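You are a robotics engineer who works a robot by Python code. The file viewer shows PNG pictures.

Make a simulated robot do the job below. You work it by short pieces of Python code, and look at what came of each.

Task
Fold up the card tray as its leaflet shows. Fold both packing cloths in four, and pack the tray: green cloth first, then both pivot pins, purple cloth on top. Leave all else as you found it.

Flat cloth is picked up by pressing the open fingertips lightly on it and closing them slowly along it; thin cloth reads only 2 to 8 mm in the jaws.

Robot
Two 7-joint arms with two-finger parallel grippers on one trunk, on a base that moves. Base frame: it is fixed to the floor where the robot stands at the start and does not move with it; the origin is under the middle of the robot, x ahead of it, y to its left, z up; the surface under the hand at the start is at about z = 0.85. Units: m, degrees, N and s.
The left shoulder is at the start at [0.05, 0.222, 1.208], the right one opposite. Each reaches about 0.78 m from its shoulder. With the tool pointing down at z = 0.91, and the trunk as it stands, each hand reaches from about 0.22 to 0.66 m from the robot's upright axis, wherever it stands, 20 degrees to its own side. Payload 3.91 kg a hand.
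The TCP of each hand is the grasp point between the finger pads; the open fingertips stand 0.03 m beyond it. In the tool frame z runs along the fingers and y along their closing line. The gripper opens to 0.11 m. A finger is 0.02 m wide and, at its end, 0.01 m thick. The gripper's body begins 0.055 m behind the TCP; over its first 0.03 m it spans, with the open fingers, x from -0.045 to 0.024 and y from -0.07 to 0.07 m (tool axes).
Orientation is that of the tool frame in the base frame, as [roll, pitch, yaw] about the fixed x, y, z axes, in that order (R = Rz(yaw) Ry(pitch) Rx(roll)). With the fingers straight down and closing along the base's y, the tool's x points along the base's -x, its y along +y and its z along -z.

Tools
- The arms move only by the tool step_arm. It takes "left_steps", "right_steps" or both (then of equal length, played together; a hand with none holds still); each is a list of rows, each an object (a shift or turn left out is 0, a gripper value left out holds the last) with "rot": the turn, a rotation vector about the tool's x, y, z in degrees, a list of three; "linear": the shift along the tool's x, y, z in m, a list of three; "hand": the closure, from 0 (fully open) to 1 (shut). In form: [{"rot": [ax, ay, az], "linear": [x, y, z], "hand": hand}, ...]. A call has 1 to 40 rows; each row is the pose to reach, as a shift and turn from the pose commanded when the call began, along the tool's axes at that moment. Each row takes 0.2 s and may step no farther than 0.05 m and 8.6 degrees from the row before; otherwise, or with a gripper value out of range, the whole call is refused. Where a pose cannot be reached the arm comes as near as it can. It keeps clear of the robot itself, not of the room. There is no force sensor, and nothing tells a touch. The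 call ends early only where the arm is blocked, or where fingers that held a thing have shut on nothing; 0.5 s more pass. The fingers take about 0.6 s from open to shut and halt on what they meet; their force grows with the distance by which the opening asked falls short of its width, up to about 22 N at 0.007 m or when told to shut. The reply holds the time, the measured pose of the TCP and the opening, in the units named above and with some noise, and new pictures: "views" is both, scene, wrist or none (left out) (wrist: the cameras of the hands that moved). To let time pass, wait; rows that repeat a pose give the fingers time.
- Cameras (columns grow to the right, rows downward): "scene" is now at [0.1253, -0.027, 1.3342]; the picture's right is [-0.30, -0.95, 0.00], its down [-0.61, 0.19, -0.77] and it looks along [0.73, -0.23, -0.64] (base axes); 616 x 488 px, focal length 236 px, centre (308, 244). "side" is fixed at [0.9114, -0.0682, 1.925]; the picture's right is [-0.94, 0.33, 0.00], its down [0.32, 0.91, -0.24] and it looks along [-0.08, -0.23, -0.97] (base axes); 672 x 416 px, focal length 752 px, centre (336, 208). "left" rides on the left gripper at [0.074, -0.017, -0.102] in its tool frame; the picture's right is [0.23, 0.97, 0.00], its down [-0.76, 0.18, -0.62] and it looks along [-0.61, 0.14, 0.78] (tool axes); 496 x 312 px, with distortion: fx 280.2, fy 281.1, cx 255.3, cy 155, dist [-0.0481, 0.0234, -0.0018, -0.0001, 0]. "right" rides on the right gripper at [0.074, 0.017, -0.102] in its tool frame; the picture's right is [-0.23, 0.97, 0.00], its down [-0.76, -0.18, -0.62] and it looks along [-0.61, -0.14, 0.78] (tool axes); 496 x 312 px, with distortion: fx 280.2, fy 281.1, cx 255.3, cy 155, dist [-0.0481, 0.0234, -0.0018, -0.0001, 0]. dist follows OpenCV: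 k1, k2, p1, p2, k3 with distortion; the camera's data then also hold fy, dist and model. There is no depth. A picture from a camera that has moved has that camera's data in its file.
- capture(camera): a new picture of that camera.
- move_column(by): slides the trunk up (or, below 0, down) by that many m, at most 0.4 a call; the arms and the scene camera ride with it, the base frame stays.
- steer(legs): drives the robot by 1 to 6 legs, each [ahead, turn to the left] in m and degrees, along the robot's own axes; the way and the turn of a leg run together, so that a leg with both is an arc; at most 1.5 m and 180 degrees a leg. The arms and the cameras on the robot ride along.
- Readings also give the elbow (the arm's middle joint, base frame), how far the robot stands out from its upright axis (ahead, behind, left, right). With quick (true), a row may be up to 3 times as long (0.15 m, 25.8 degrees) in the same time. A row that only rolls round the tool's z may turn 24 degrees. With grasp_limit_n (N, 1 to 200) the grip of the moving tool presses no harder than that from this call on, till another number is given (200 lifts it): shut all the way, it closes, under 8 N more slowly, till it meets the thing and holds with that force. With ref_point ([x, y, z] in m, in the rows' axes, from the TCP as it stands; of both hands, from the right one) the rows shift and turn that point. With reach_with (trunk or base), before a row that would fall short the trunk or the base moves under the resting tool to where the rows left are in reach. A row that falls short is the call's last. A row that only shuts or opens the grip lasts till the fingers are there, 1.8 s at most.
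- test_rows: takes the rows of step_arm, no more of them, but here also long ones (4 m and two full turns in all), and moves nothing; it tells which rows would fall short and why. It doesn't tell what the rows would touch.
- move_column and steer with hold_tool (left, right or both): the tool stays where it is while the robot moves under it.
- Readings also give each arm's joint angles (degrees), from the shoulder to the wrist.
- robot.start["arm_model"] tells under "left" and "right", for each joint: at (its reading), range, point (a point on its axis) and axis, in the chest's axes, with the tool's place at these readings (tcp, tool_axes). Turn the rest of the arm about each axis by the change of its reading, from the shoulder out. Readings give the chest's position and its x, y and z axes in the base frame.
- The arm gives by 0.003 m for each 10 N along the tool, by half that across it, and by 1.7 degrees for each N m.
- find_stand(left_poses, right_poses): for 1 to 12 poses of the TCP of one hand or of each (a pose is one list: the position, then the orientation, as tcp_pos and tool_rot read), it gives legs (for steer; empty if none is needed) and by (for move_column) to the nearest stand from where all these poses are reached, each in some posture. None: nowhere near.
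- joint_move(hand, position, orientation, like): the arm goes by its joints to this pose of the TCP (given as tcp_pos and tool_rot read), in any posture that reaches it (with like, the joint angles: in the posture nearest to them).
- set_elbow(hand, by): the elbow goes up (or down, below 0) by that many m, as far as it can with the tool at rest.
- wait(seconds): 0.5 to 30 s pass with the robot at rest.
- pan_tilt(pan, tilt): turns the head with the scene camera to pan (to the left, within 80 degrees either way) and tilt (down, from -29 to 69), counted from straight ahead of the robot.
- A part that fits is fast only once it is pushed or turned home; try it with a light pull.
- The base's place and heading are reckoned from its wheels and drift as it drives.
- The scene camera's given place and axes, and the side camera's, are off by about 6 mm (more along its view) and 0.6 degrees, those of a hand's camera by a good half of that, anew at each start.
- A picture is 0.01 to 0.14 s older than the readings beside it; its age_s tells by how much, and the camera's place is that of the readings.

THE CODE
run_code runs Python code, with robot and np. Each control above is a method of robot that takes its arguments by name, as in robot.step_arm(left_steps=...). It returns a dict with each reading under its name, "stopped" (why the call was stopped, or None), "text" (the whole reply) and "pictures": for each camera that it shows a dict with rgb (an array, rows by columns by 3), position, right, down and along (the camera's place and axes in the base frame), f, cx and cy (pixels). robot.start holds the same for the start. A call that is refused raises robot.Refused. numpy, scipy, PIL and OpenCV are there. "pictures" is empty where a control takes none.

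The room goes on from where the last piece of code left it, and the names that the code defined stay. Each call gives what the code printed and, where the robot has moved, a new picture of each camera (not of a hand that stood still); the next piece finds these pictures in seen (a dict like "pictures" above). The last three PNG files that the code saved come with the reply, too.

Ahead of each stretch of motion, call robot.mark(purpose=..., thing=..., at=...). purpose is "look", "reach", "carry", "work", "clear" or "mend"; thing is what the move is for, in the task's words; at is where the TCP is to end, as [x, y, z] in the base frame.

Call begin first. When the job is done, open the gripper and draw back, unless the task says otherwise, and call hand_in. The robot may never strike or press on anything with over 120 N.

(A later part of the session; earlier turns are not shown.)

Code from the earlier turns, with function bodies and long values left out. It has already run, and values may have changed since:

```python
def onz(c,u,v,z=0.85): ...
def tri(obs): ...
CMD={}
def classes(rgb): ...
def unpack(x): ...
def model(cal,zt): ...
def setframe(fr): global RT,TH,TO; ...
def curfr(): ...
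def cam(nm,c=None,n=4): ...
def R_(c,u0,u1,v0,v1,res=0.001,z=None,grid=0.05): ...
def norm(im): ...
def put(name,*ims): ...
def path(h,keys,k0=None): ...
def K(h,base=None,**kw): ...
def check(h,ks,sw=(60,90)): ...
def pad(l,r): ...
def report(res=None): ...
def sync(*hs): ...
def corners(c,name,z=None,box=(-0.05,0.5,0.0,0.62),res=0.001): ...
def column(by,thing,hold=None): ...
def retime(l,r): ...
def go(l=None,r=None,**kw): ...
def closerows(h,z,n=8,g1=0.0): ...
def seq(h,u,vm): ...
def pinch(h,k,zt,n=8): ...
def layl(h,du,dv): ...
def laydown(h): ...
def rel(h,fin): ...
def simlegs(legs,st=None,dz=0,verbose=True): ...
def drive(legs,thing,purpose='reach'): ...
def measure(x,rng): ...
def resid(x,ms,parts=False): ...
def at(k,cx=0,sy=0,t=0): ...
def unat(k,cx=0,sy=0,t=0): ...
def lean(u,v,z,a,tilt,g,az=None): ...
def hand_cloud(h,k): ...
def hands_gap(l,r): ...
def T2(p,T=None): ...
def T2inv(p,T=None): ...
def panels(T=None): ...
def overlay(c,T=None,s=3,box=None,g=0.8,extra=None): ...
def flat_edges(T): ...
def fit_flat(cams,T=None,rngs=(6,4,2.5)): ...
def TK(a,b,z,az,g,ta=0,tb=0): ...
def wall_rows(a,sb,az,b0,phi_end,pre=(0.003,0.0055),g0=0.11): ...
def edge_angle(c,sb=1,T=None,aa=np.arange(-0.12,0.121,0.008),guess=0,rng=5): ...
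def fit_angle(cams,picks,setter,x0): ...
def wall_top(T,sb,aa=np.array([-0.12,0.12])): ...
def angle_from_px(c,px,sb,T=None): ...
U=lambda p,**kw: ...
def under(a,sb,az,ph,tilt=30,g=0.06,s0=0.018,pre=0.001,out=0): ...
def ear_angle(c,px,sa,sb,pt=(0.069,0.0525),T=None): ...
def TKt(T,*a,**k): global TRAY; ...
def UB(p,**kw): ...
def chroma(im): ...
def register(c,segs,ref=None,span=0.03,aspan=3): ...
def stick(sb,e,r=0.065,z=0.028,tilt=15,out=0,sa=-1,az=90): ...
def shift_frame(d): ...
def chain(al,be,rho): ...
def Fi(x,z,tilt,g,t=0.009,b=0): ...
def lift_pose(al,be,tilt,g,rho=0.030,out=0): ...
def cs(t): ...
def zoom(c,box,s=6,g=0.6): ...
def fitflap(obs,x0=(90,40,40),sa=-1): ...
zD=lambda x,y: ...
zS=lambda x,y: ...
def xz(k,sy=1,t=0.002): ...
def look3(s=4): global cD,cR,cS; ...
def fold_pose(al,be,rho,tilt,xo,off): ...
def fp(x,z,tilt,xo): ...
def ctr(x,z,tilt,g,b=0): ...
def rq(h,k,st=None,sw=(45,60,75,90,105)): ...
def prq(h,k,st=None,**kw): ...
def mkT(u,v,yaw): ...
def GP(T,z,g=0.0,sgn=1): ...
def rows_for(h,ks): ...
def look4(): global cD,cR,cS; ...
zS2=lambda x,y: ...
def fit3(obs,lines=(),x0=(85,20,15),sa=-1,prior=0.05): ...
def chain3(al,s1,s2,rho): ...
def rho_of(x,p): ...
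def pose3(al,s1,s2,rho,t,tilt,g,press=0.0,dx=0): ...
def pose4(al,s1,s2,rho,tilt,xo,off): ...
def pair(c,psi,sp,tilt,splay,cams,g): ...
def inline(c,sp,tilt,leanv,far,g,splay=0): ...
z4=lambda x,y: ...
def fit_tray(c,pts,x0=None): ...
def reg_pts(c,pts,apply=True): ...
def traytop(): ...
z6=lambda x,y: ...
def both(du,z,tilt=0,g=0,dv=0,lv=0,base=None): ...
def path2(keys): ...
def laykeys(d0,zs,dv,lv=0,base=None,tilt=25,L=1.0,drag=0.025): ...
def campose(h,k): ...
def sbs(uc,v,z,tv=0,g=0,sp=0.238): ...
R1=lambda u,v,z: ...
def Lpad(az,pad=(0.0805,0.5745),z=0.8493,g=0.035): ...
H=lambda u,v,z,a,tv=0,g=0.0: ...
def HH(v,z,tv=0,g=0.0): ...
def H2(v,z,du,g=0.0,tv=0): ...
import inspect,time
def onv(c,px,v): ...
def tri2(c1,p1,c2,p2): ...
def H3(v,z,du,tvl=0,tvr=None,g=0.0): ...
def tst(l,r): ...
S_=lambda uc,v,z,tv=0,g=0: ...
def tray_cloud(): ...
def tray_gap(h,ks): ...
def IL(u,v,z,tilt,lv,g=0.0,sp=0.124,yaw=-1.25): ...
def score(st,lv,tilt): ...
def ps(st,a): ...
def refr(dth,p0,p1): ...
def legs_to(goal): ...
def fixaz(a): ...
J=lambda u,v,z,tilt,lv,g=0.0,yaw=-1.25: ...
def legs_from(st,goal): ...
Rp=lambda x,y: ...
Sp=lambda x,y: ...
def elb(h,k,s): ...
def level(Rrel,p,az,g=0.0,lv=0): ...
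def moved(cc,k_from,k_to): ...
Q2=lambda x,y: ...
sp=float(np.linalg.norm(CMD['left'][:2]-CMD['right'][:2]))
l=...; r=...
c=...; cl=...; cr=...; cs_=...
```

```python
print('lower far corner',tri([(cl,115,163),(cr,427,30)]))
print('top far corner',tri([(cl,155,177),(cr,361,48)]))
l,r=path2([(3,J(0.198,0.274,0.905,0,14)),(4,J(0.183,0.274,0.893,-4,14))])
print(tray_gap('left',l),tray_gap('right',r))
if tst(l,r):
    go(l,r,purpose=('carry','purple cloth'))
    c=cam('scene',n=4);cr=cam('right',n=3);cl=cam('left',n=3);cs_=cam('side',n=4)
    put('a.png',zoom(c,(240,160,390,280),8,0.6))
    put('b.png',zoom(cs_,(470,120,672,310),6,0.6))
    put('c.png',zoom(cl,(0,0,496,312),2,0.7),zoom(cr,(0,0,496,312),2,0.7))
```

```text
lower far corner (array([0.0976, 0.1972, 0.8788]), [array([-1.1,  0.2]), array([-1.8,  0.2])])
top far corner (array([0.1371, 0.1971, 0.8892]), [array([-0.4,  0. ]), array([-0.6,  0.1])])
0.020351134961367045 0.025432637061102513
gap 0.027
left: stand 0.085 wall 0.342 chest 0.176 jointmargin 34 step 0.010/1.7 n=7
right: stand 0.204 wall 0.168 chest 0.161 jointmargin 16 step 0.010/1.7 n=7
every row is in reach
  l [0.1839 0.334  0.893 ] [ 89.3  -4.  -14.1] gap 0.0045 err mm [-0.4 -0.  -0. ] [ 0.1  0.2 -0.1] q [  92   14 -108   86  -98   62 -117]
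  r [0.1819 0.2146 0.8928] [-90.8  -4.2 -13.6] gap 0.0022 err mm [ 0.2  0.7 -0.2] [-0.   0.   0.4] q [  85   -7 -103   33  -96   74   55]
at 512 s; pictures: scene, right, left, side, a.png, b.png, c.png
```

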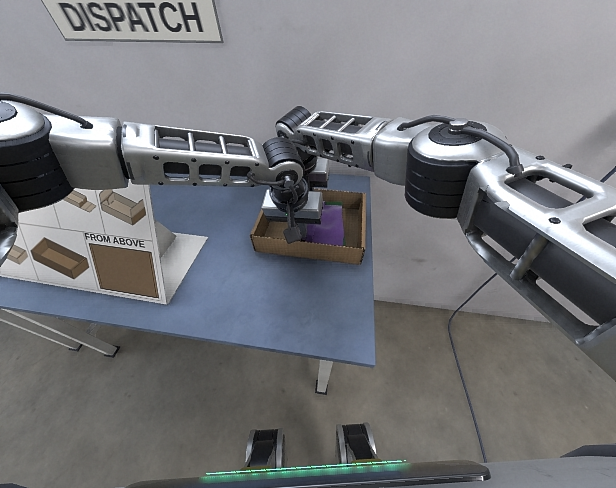

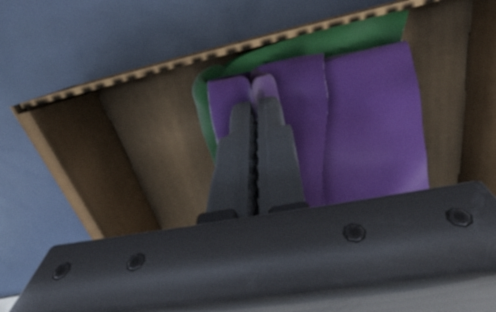

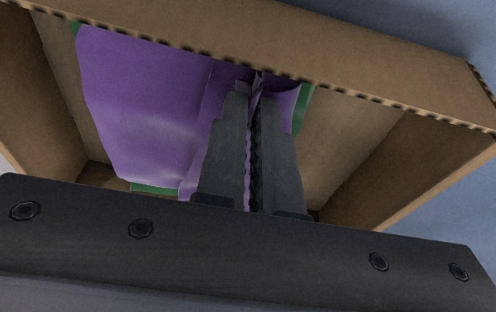

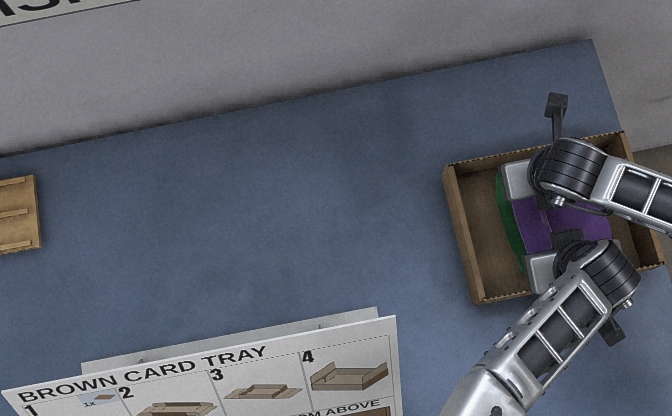

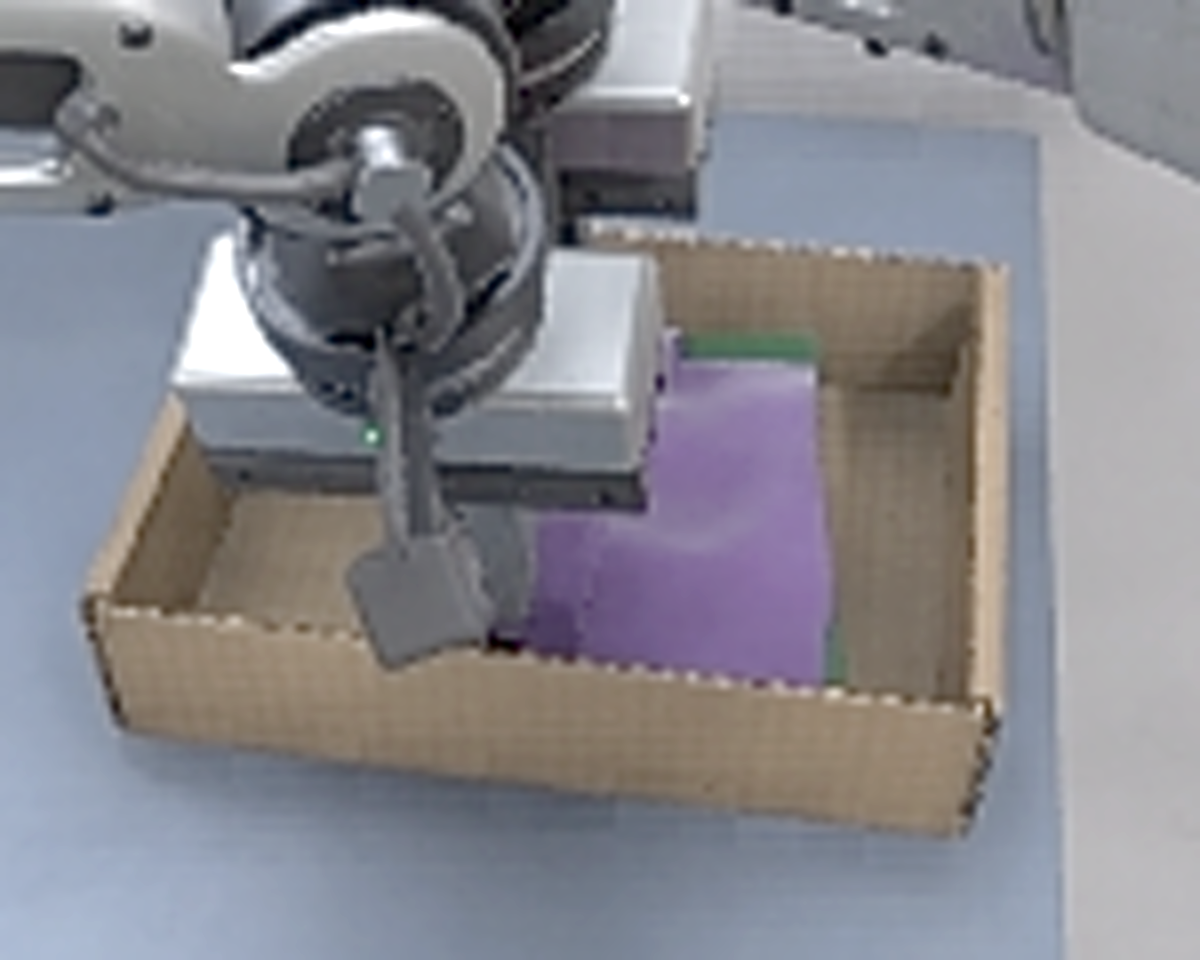

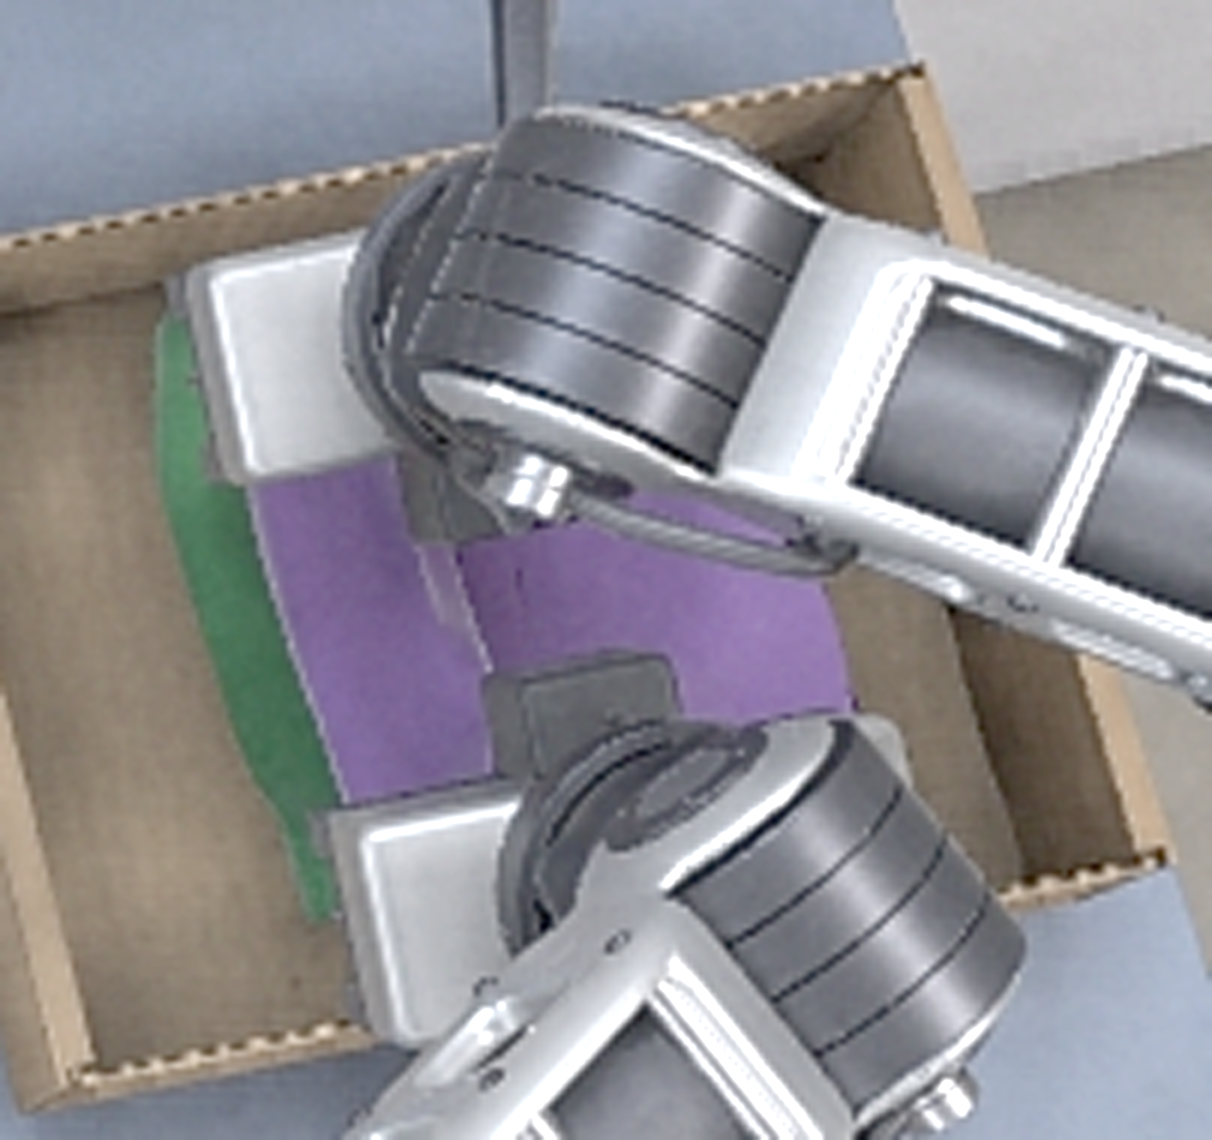

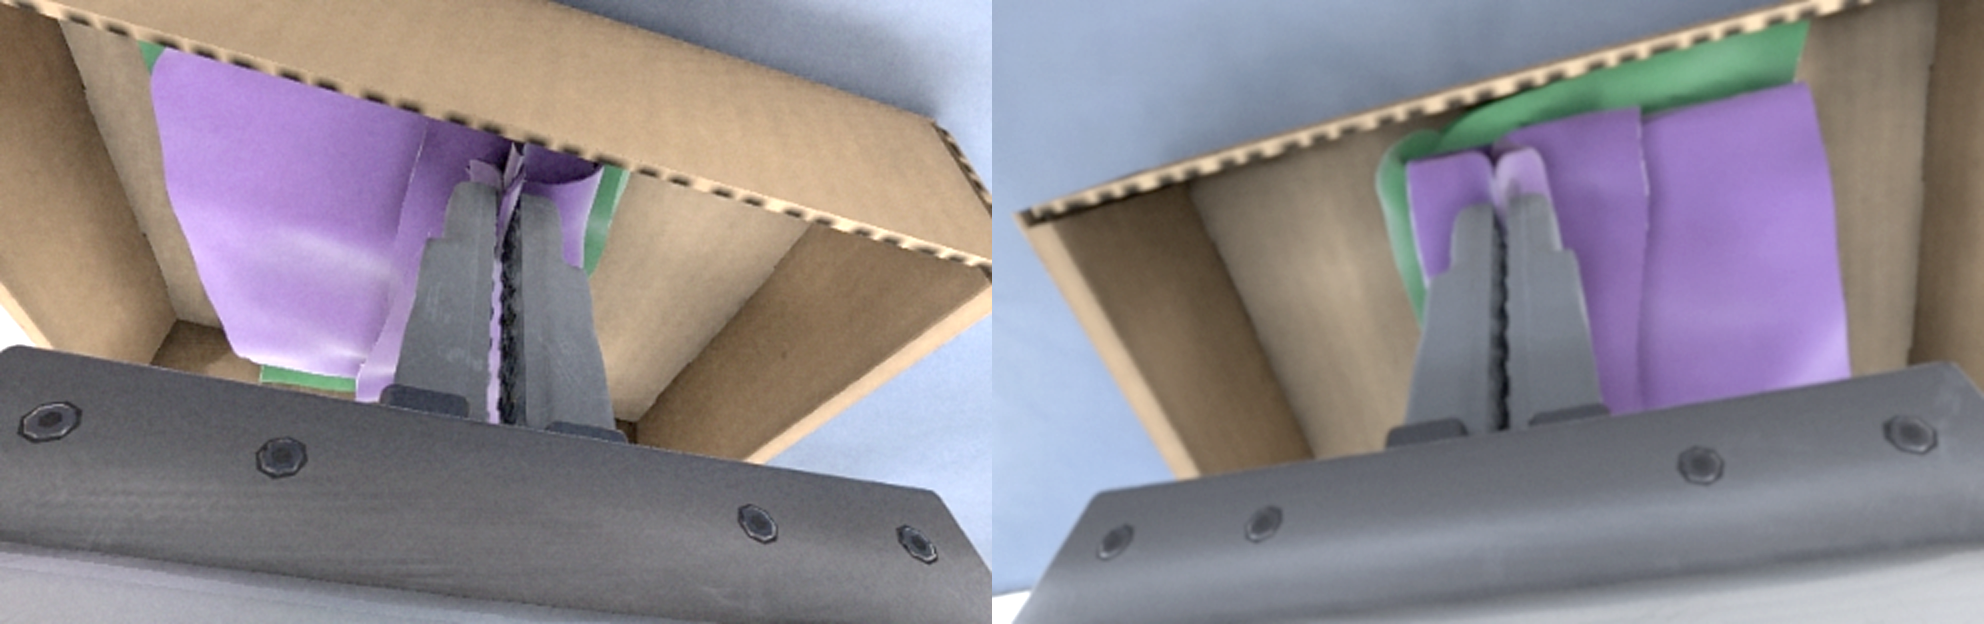

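```python
l,r=path2([(3,J(0.19,0.274,0.932,-3,14)),(3,J(0.168,0.274,0.966,-6,13)),(4,J(0.124,0.274,0.968,-12,12))])
if tst(l,r):
    go(l,r,purpose=('mend','purple cloth'))
    c=cam('scene',n=4);cr=cam('right',n=3);cl=cam('left',n=3);cs_=cam('side',n=4)
    put('a.png',zoom(c,(240,160,390,280),8,0.6))
    put('b.png',zoom(cs_,(470,120,672,310),6,0.6))
    put('c.png',zoom(cl,(0,0,496,312),2,0.7),zoom(cr,(0,0,496,312),2,0.7))
```

```text
gap 0.027
left: stand 0.085 wall 0.338 chest 0.178 jointmargin 35 step 0.016/2.0 n=10
right: stand 0.199 wall 0.162 chest 0.162 jointmargin 17 step 0.016/2.0 n=10
every row is in reach
  l [0.1241 0.3344 0.9674] [ 89.8 -12.  -12. ] gap 0.0042 err mm [-1.2  0.4 -0.6] [-0.2  0.1 -0.1] q [  96   11 -101   83  -87   65 -119]
  r [0.1225 0.214  0.9679] [-90.  -11.9 -11.8] gap 0.0022 err mm [-0.2  0.  -0.1] [0.  0.2 0. ] q [  94    1 -103   45  -94   87   55]
at 515 s; pictures: scene, right, left, side, a.png, b.png, c.png
```

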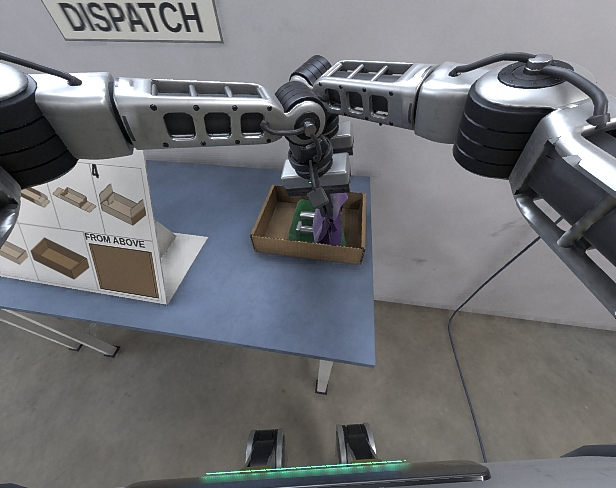

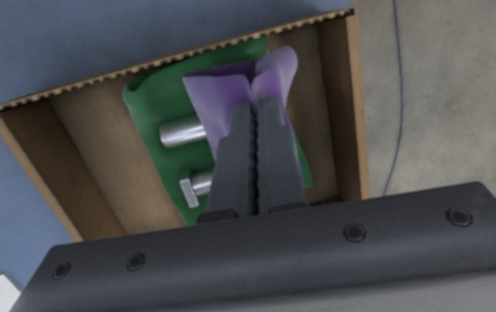

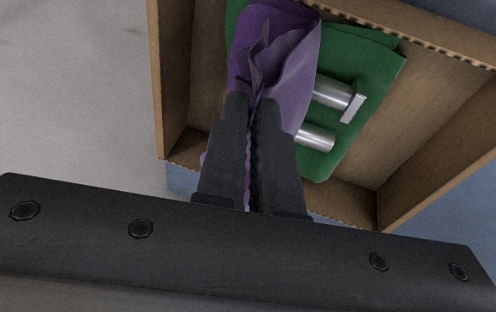

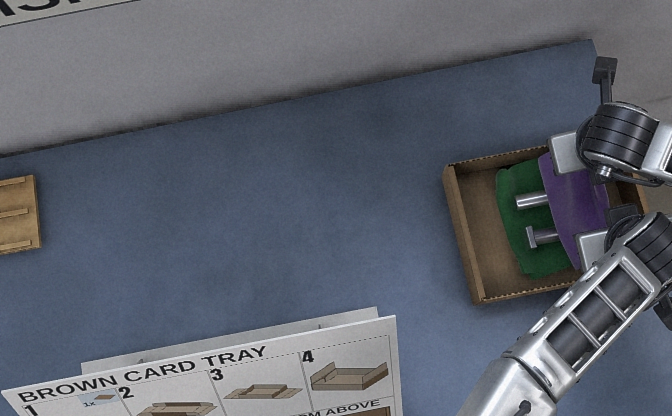

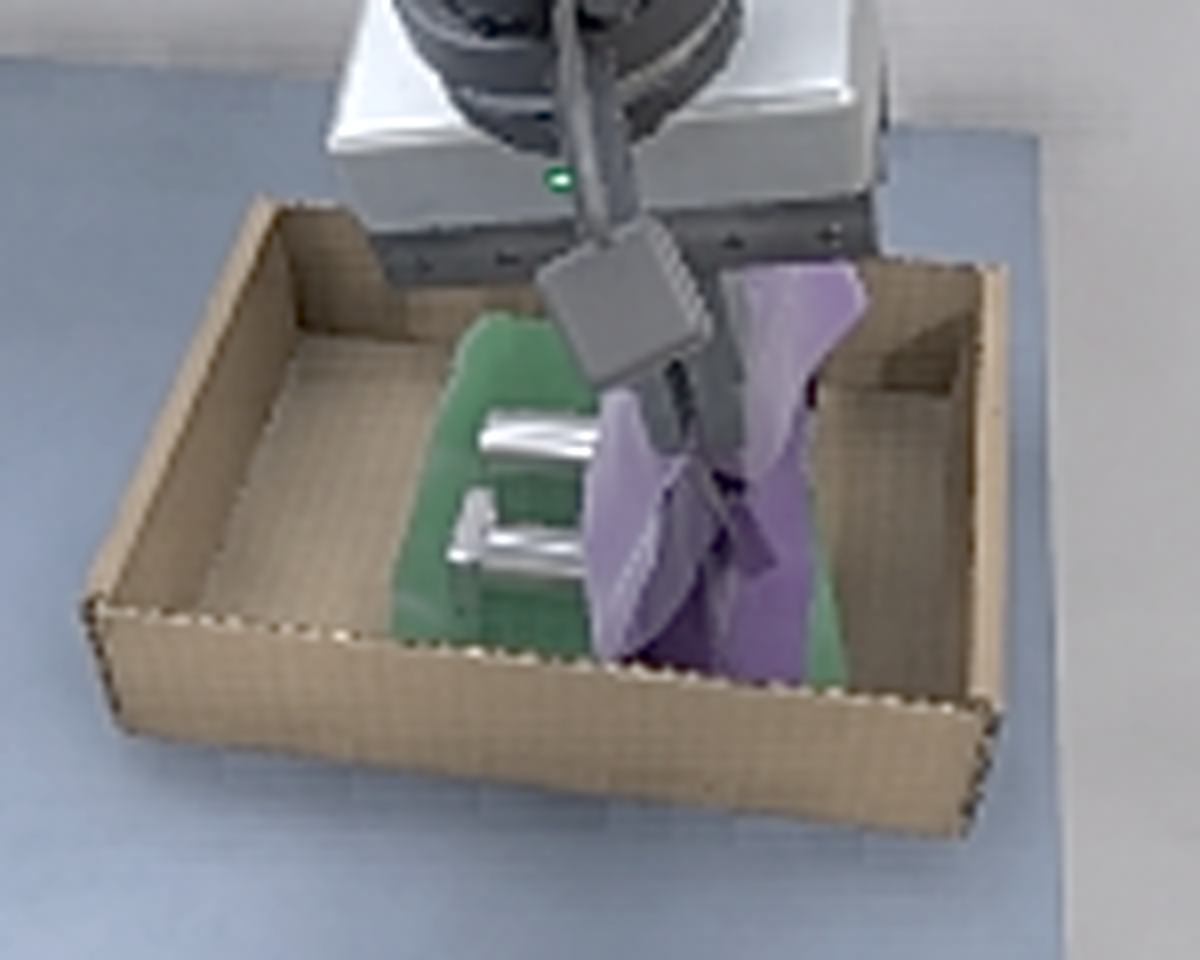

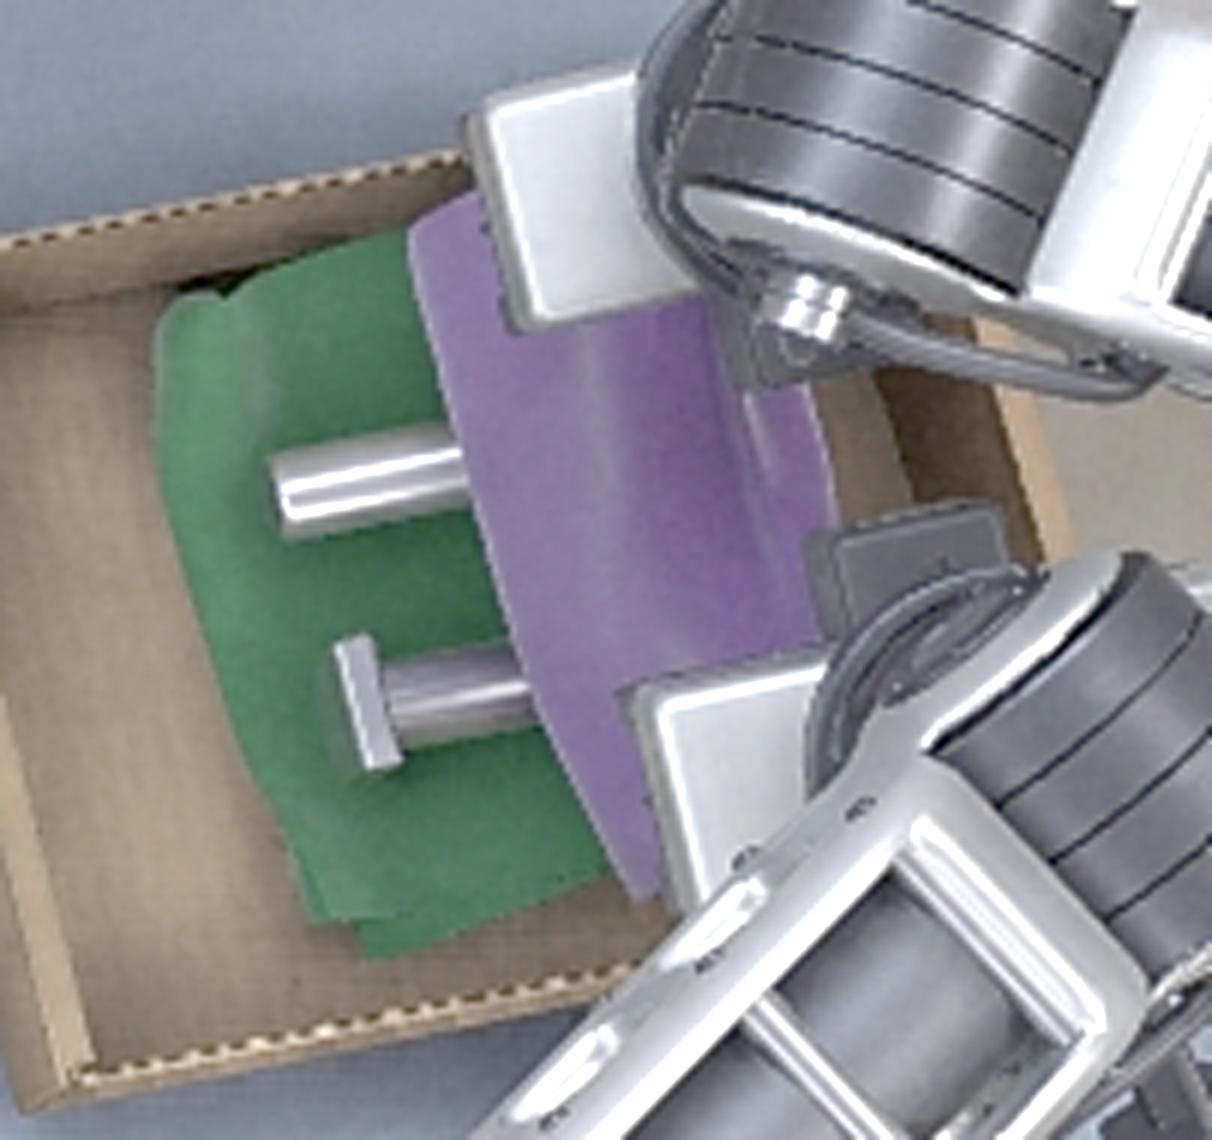

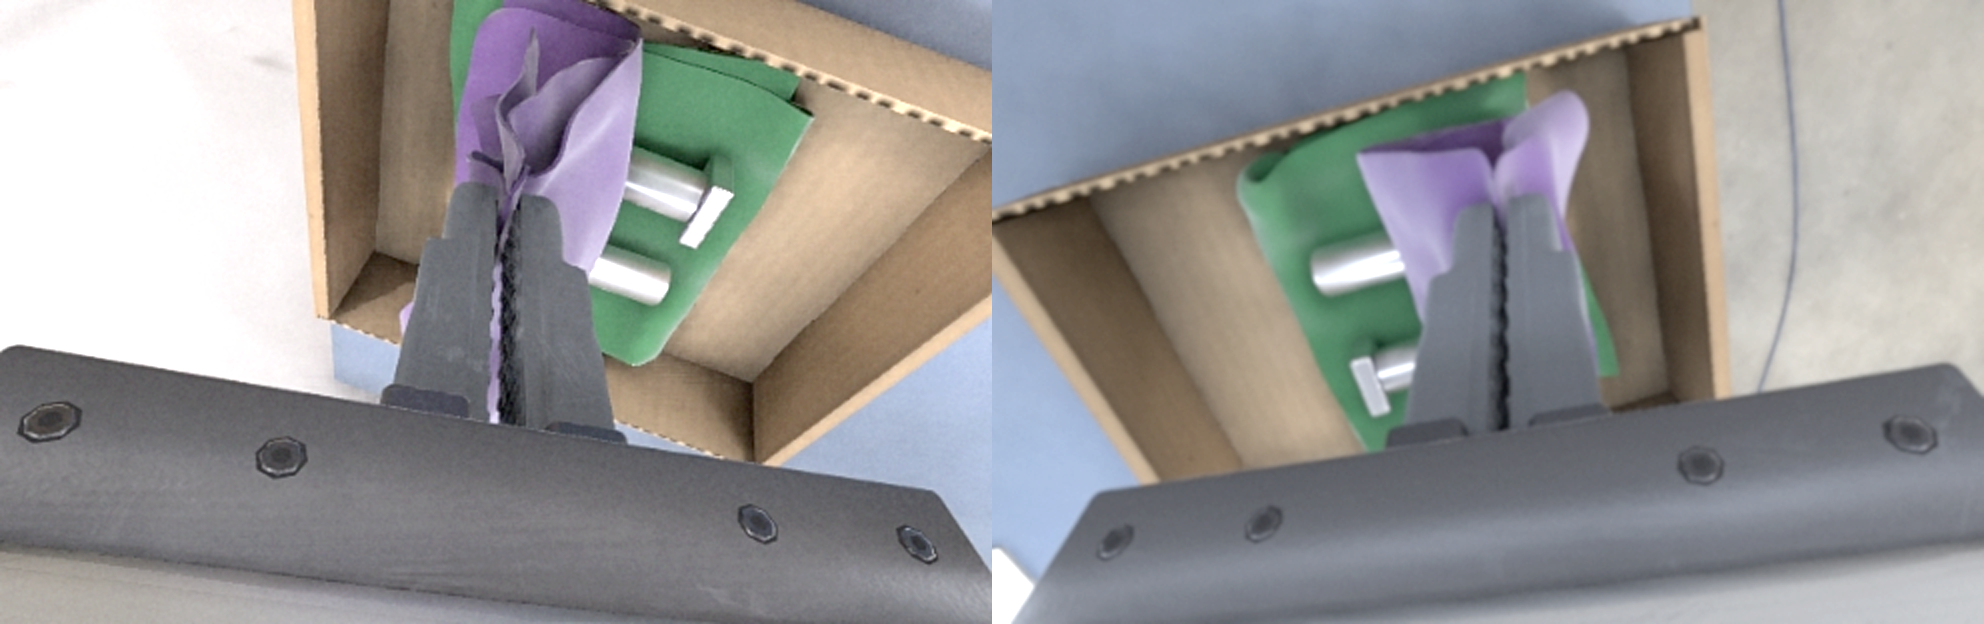

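```python
print('l2 near',tri([(cl,267,14),(c,329,241)]))
print('l1 near',tri([(cl,236,77),(c,336.9,230.6)]),tri([(cl,249,47),(c,333,232)]))
print('far',tri([(cr,290,47),(c,348.5,198)]),tri([(cl,200,160),(c,348.5,198)]))
print('lower edge',[np.round(onz(cl,*p,0.87),3) for p in[(238,14),(233,40)]],np.round(onz(c,341,225,0.885),3))
put('a.png',zoom(cl,(190,0,340,130),8,0.7))
```

```text
l2 near (array([0.1151, 0.3597, 0.9076]), [array([ 1.4, -0.2]), array([ 0.4, -0.1])])
l1 near (array([0.0981, 0.2843, 0.8677]), [array([ 3.5, -2. ]), array([ 1. , -0.9])]) (array([0.1094, 0.3413, 0.9178]), [array([-0.2,  0.1]), array([-0.1,  0. ])])
far (array([0.0802, 0.1933, 0.8986]), [array([ 1.6, -0.7]), array([-0.5,  0.1])]) (array([0.0794, 0.1914, 0.8995]), [array([ 0.1, -1.5]), array([-0.1, -0.6])])
lower edge [array([0.089, 0.336, 0.87 ]), array([0.088, 0.315, 0.87 ])] [0.092 0.284 0.885]
at 515 s; pictures: a.png
```

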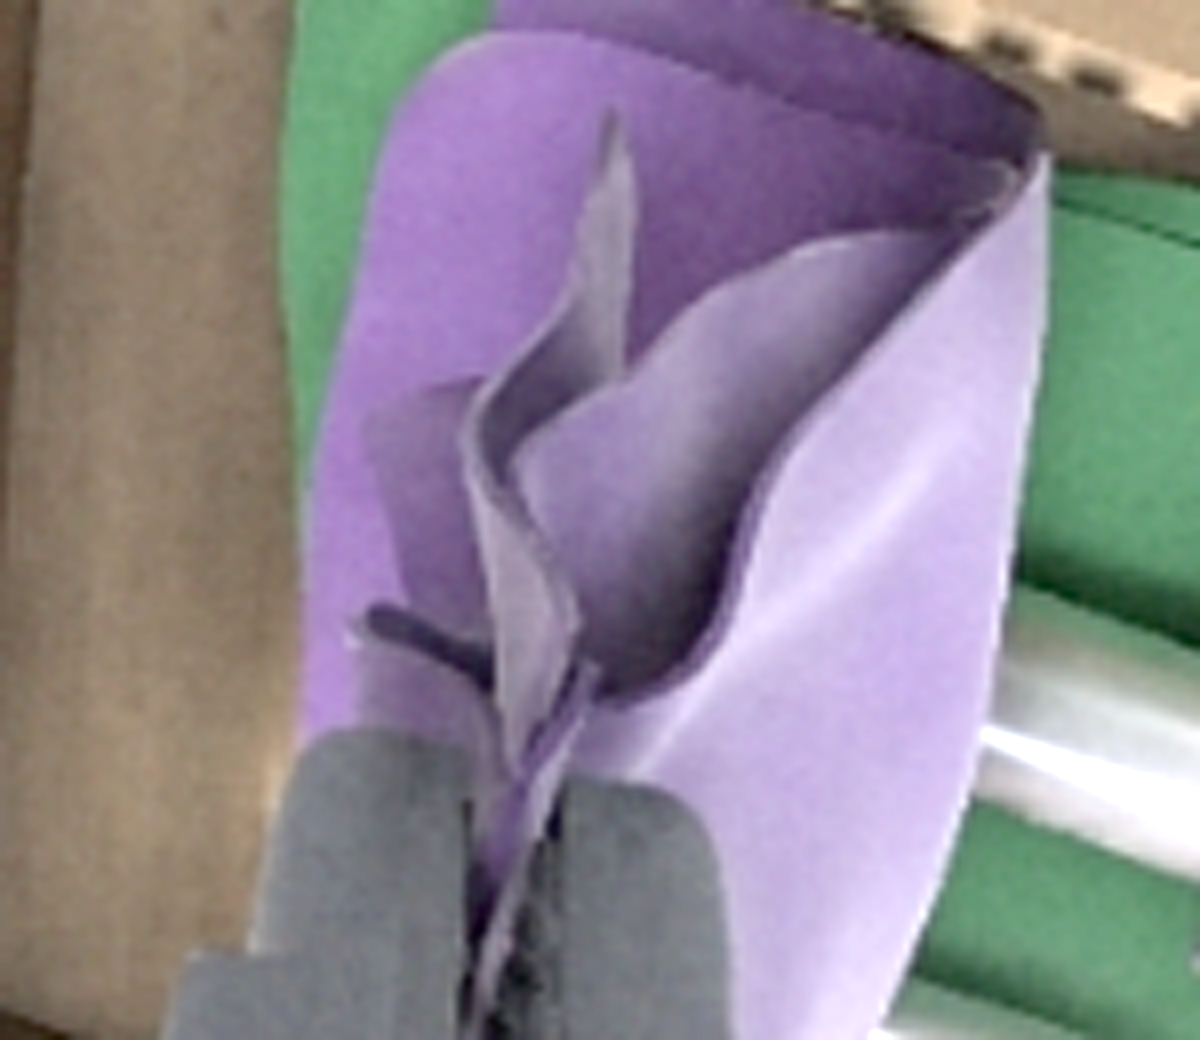

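```python
def J2(ul,ur,z,tilt,lv,g=0.0,v=0.274):
    a=J((ul+ur)/2,v,z,tilt,lv,g,yaw=np.degrees(np.arctan2(ur-ul,sp)));return a
l,r=path2([(3,J2(0.110,0.124,0.948,-14,12)),(3,J2(0.124,0.142,0.926,-12,13)),(3,J2(0.144,0.158,0.908,-8,14)),(3,J2(0.156,0.168,0.895,-5,14))])
print(tray_gap('left',l),tray_gap('right',r))
if tst(l,r):
    go(l,r,purpose=('carry','purple cloth'))
    c=cam('scene',n=4);cr=cam('right',n=3);cl=cam('left',n=3);cs_=cam('side',n=4)
    put('a.png',zoom(c,(240,160,390,280),8,0.6))
    put('b.png',zoom(cs_,(470,120,672,310),6,0.6))
    put('c.png',zoom(cl,(0,0,496,312),2,0.7),zoom(cr,(0,0,496,312),2,0.7))
```

```text
0.020273265127318394 0.024112236189963176
gap 0.026
left: stand 0.090 wall 0.336 chest 0.169 jointmargin 33 step 0.011/3.7 n=12
right: stand 0.223 wall 0.162 chest 0.166 jointmargin 22 step 0.010/3.7 n=12
every row is in reach
  l [0.1553 0.3338 0.8945] [ 96.5  -3.5 -14.5] gap 0.0042 err mm [-0.7  0.1 -0.5] [ 0.1 -0.  -0.1] q [  93    9 -109   84  -98   62 -107]
  r [0.1676 0.2143 0.8951] [-83.7  -3.7 -14.2] gap 0.0022 err mm [-0.4  0.   0.1] [ 0.  -0.3  0.2] q [  86   -2 -103   41  -97   74   52]
at 518 s; pictures: scene, right, left, side, a.png, b.png, c.png
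```

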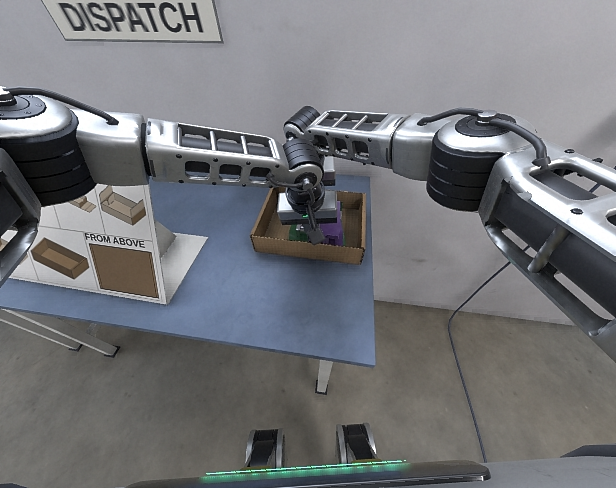

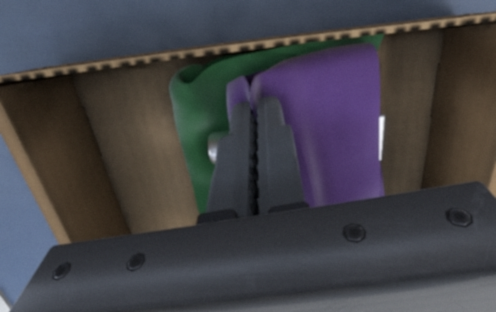

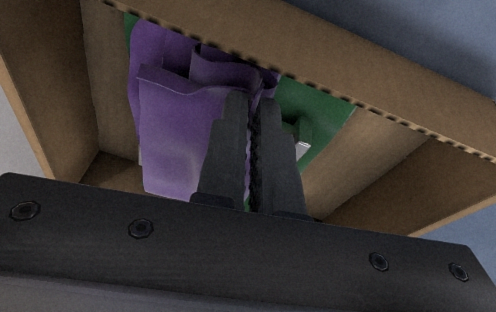

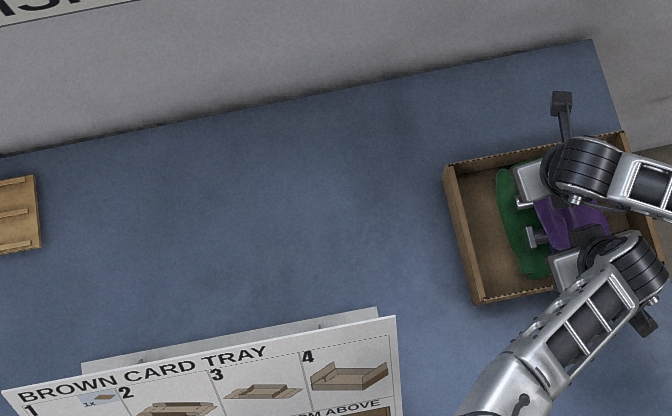

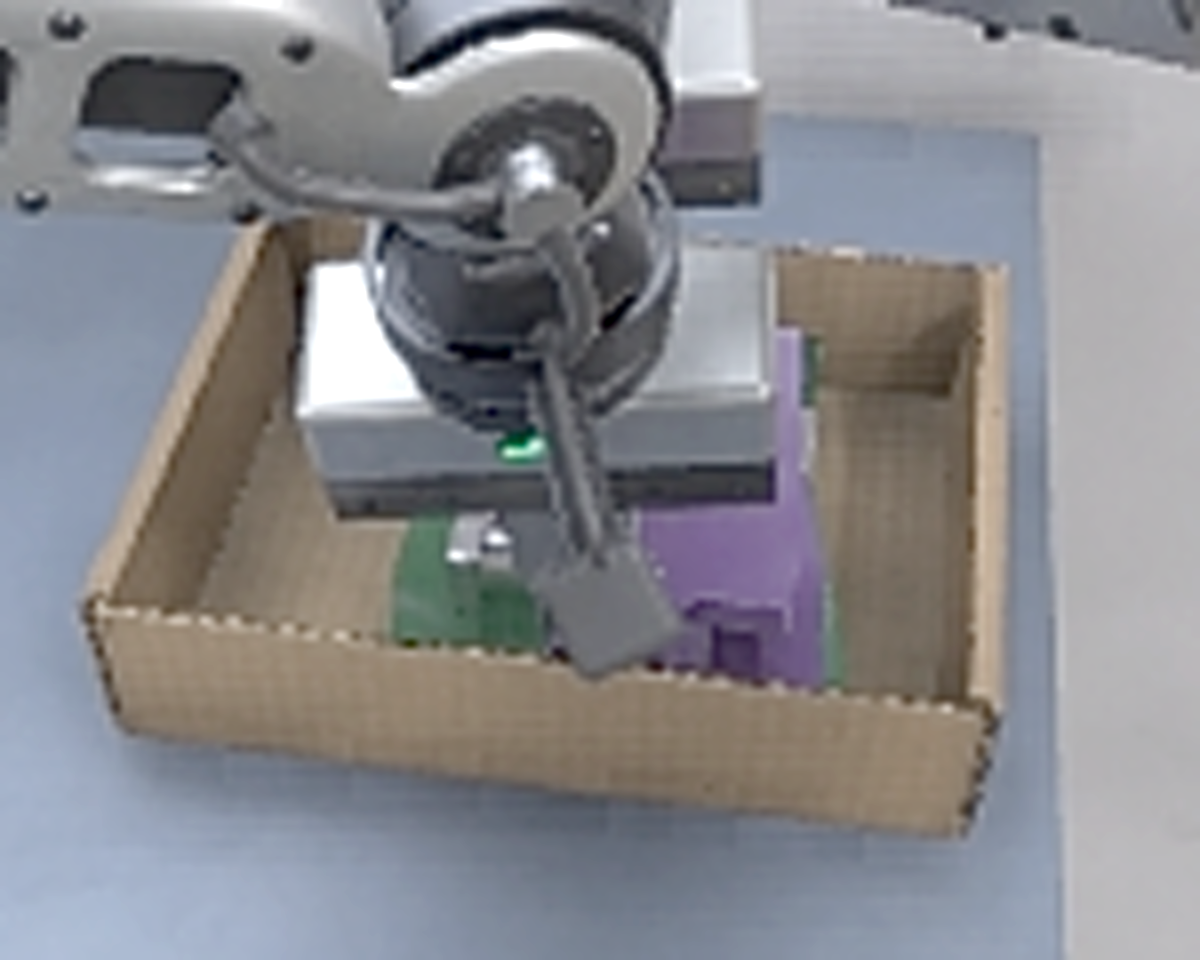

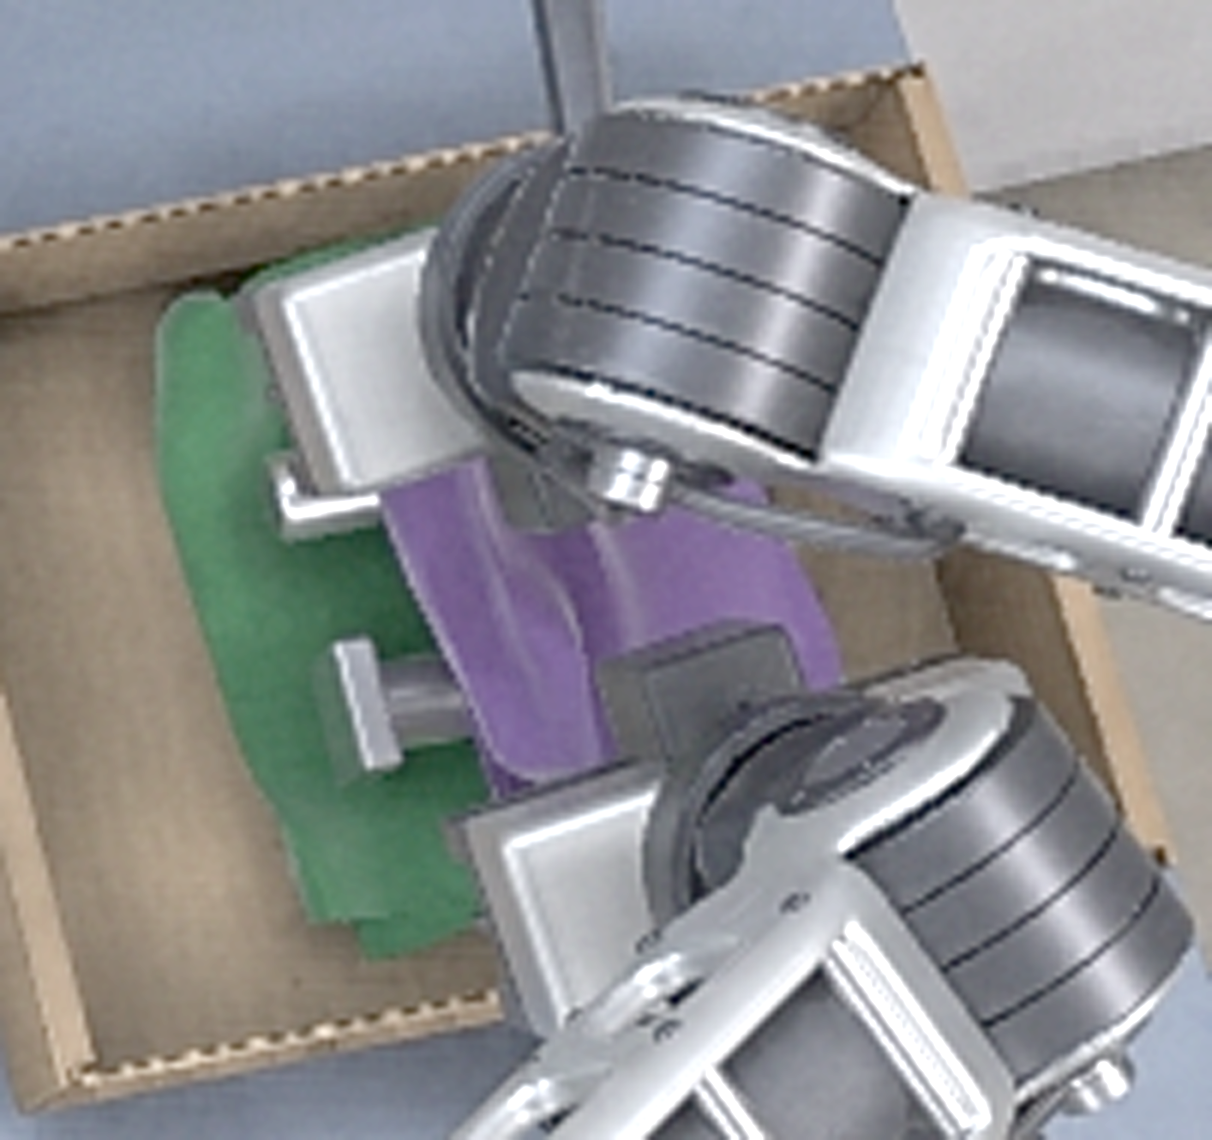

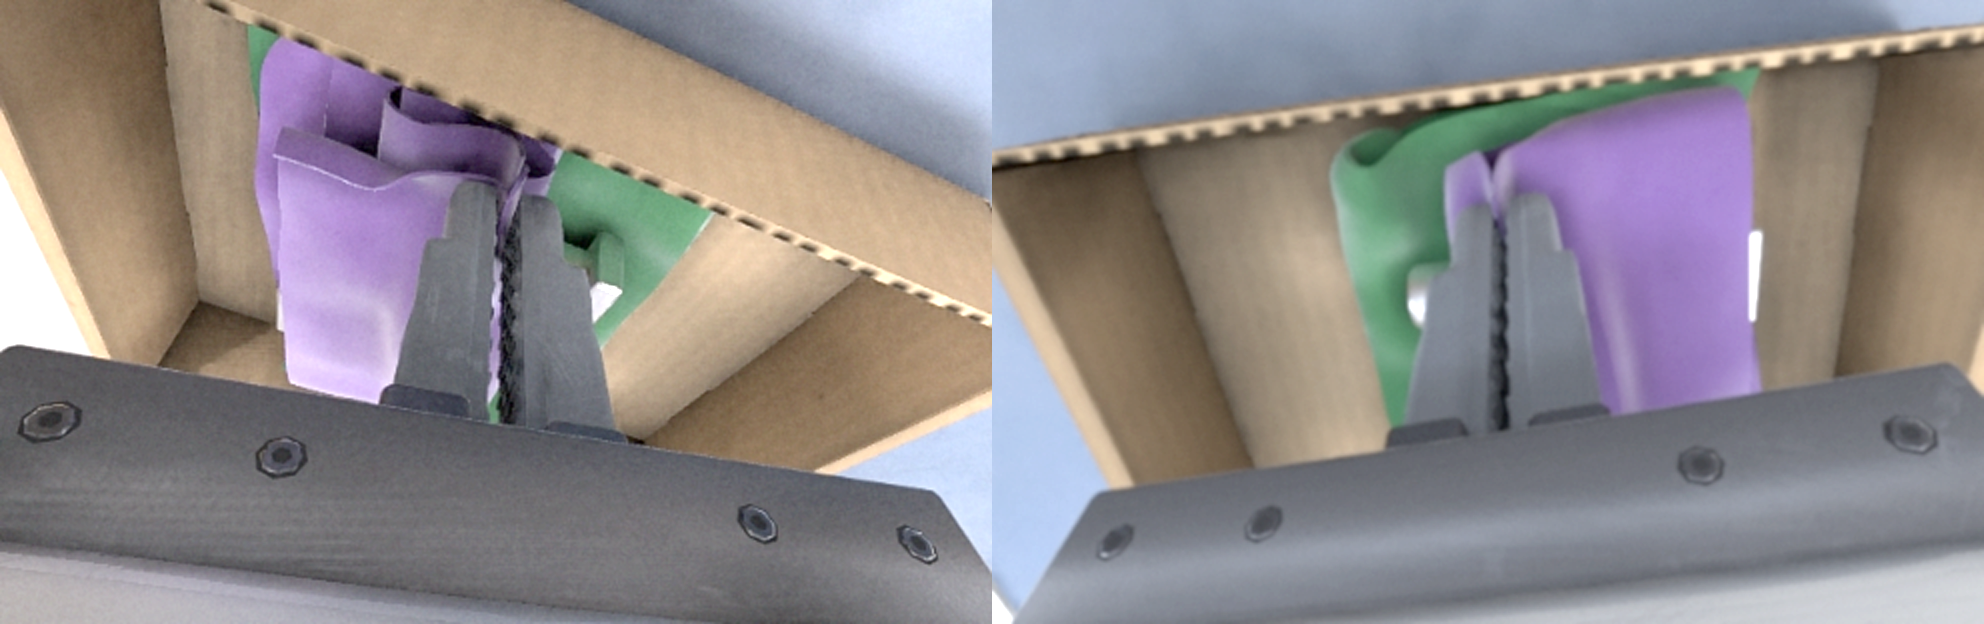

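```python
T_=lambda u,z,tilt=0,g=0.0,lv=0,v=0.472:J(u,v,z,tilt,lv,g,yaw=0)
l,r=path2([(3,J2(0.158,0.166,0.96,-3,13)),(3,J(0.15,0.278,1.055,0,11)),(4,J(0.20,0.37,1.092,3,6)),(4,T_(0.245,1.06,6)),(3,T_(0.235,1.005,8)),(3,T_(0.17,0.965,8)),(3,T_(0.09,0.945,2)),(3,T_(0.012,0.94,-6))])
print(tray_gap('left',l),tray_gap('right',r))
if tst(l,r):
    go(l,r,purpose=('mend','purple cloth'))
    c=cam('scene',n=4);cr=cam('right',n=3);cl=cam('left',n=3);cs_=cam('side',n=4)
    put('a.png',zoom(c,(240,230,420,380),7,0.6))
    put('c.png',zoom(cl,(0,0,496,312),2,0.7),zoom(cr,(0,0,496,312),2,0.7))
```

```text
0.023218220301842167 0.024385096171307068
gap 0.027
left: stand 0.091 wall 0.338 chest 0.053 jointmargin 11 step 0.037/3.3 n=26
right: stand 0.132 wall 0.164 chest 0.168 jointmargin 18 step 0.038/3.3 n=26
every row is in reach
  l [0.0115 0.5323 0.94  ] [90. -6.  0.] gap 0.0042 err mm [-0.5  0.2 -0. ] [-0.  0.  0.] q [  97   -7 -101  101  -86   72  -84]
  r [0.0124 0.4119 0.9399] [-89.9  -5.9  -0.1] gap 0.0022 err mm [ 0.4 -0.1 -0.1] [ 0.1  0.1 -0.1] q [  96   39 -102  112  -90   86   84]
at 524 s; pictures: scene, right, left, side, a.png, c.png
```

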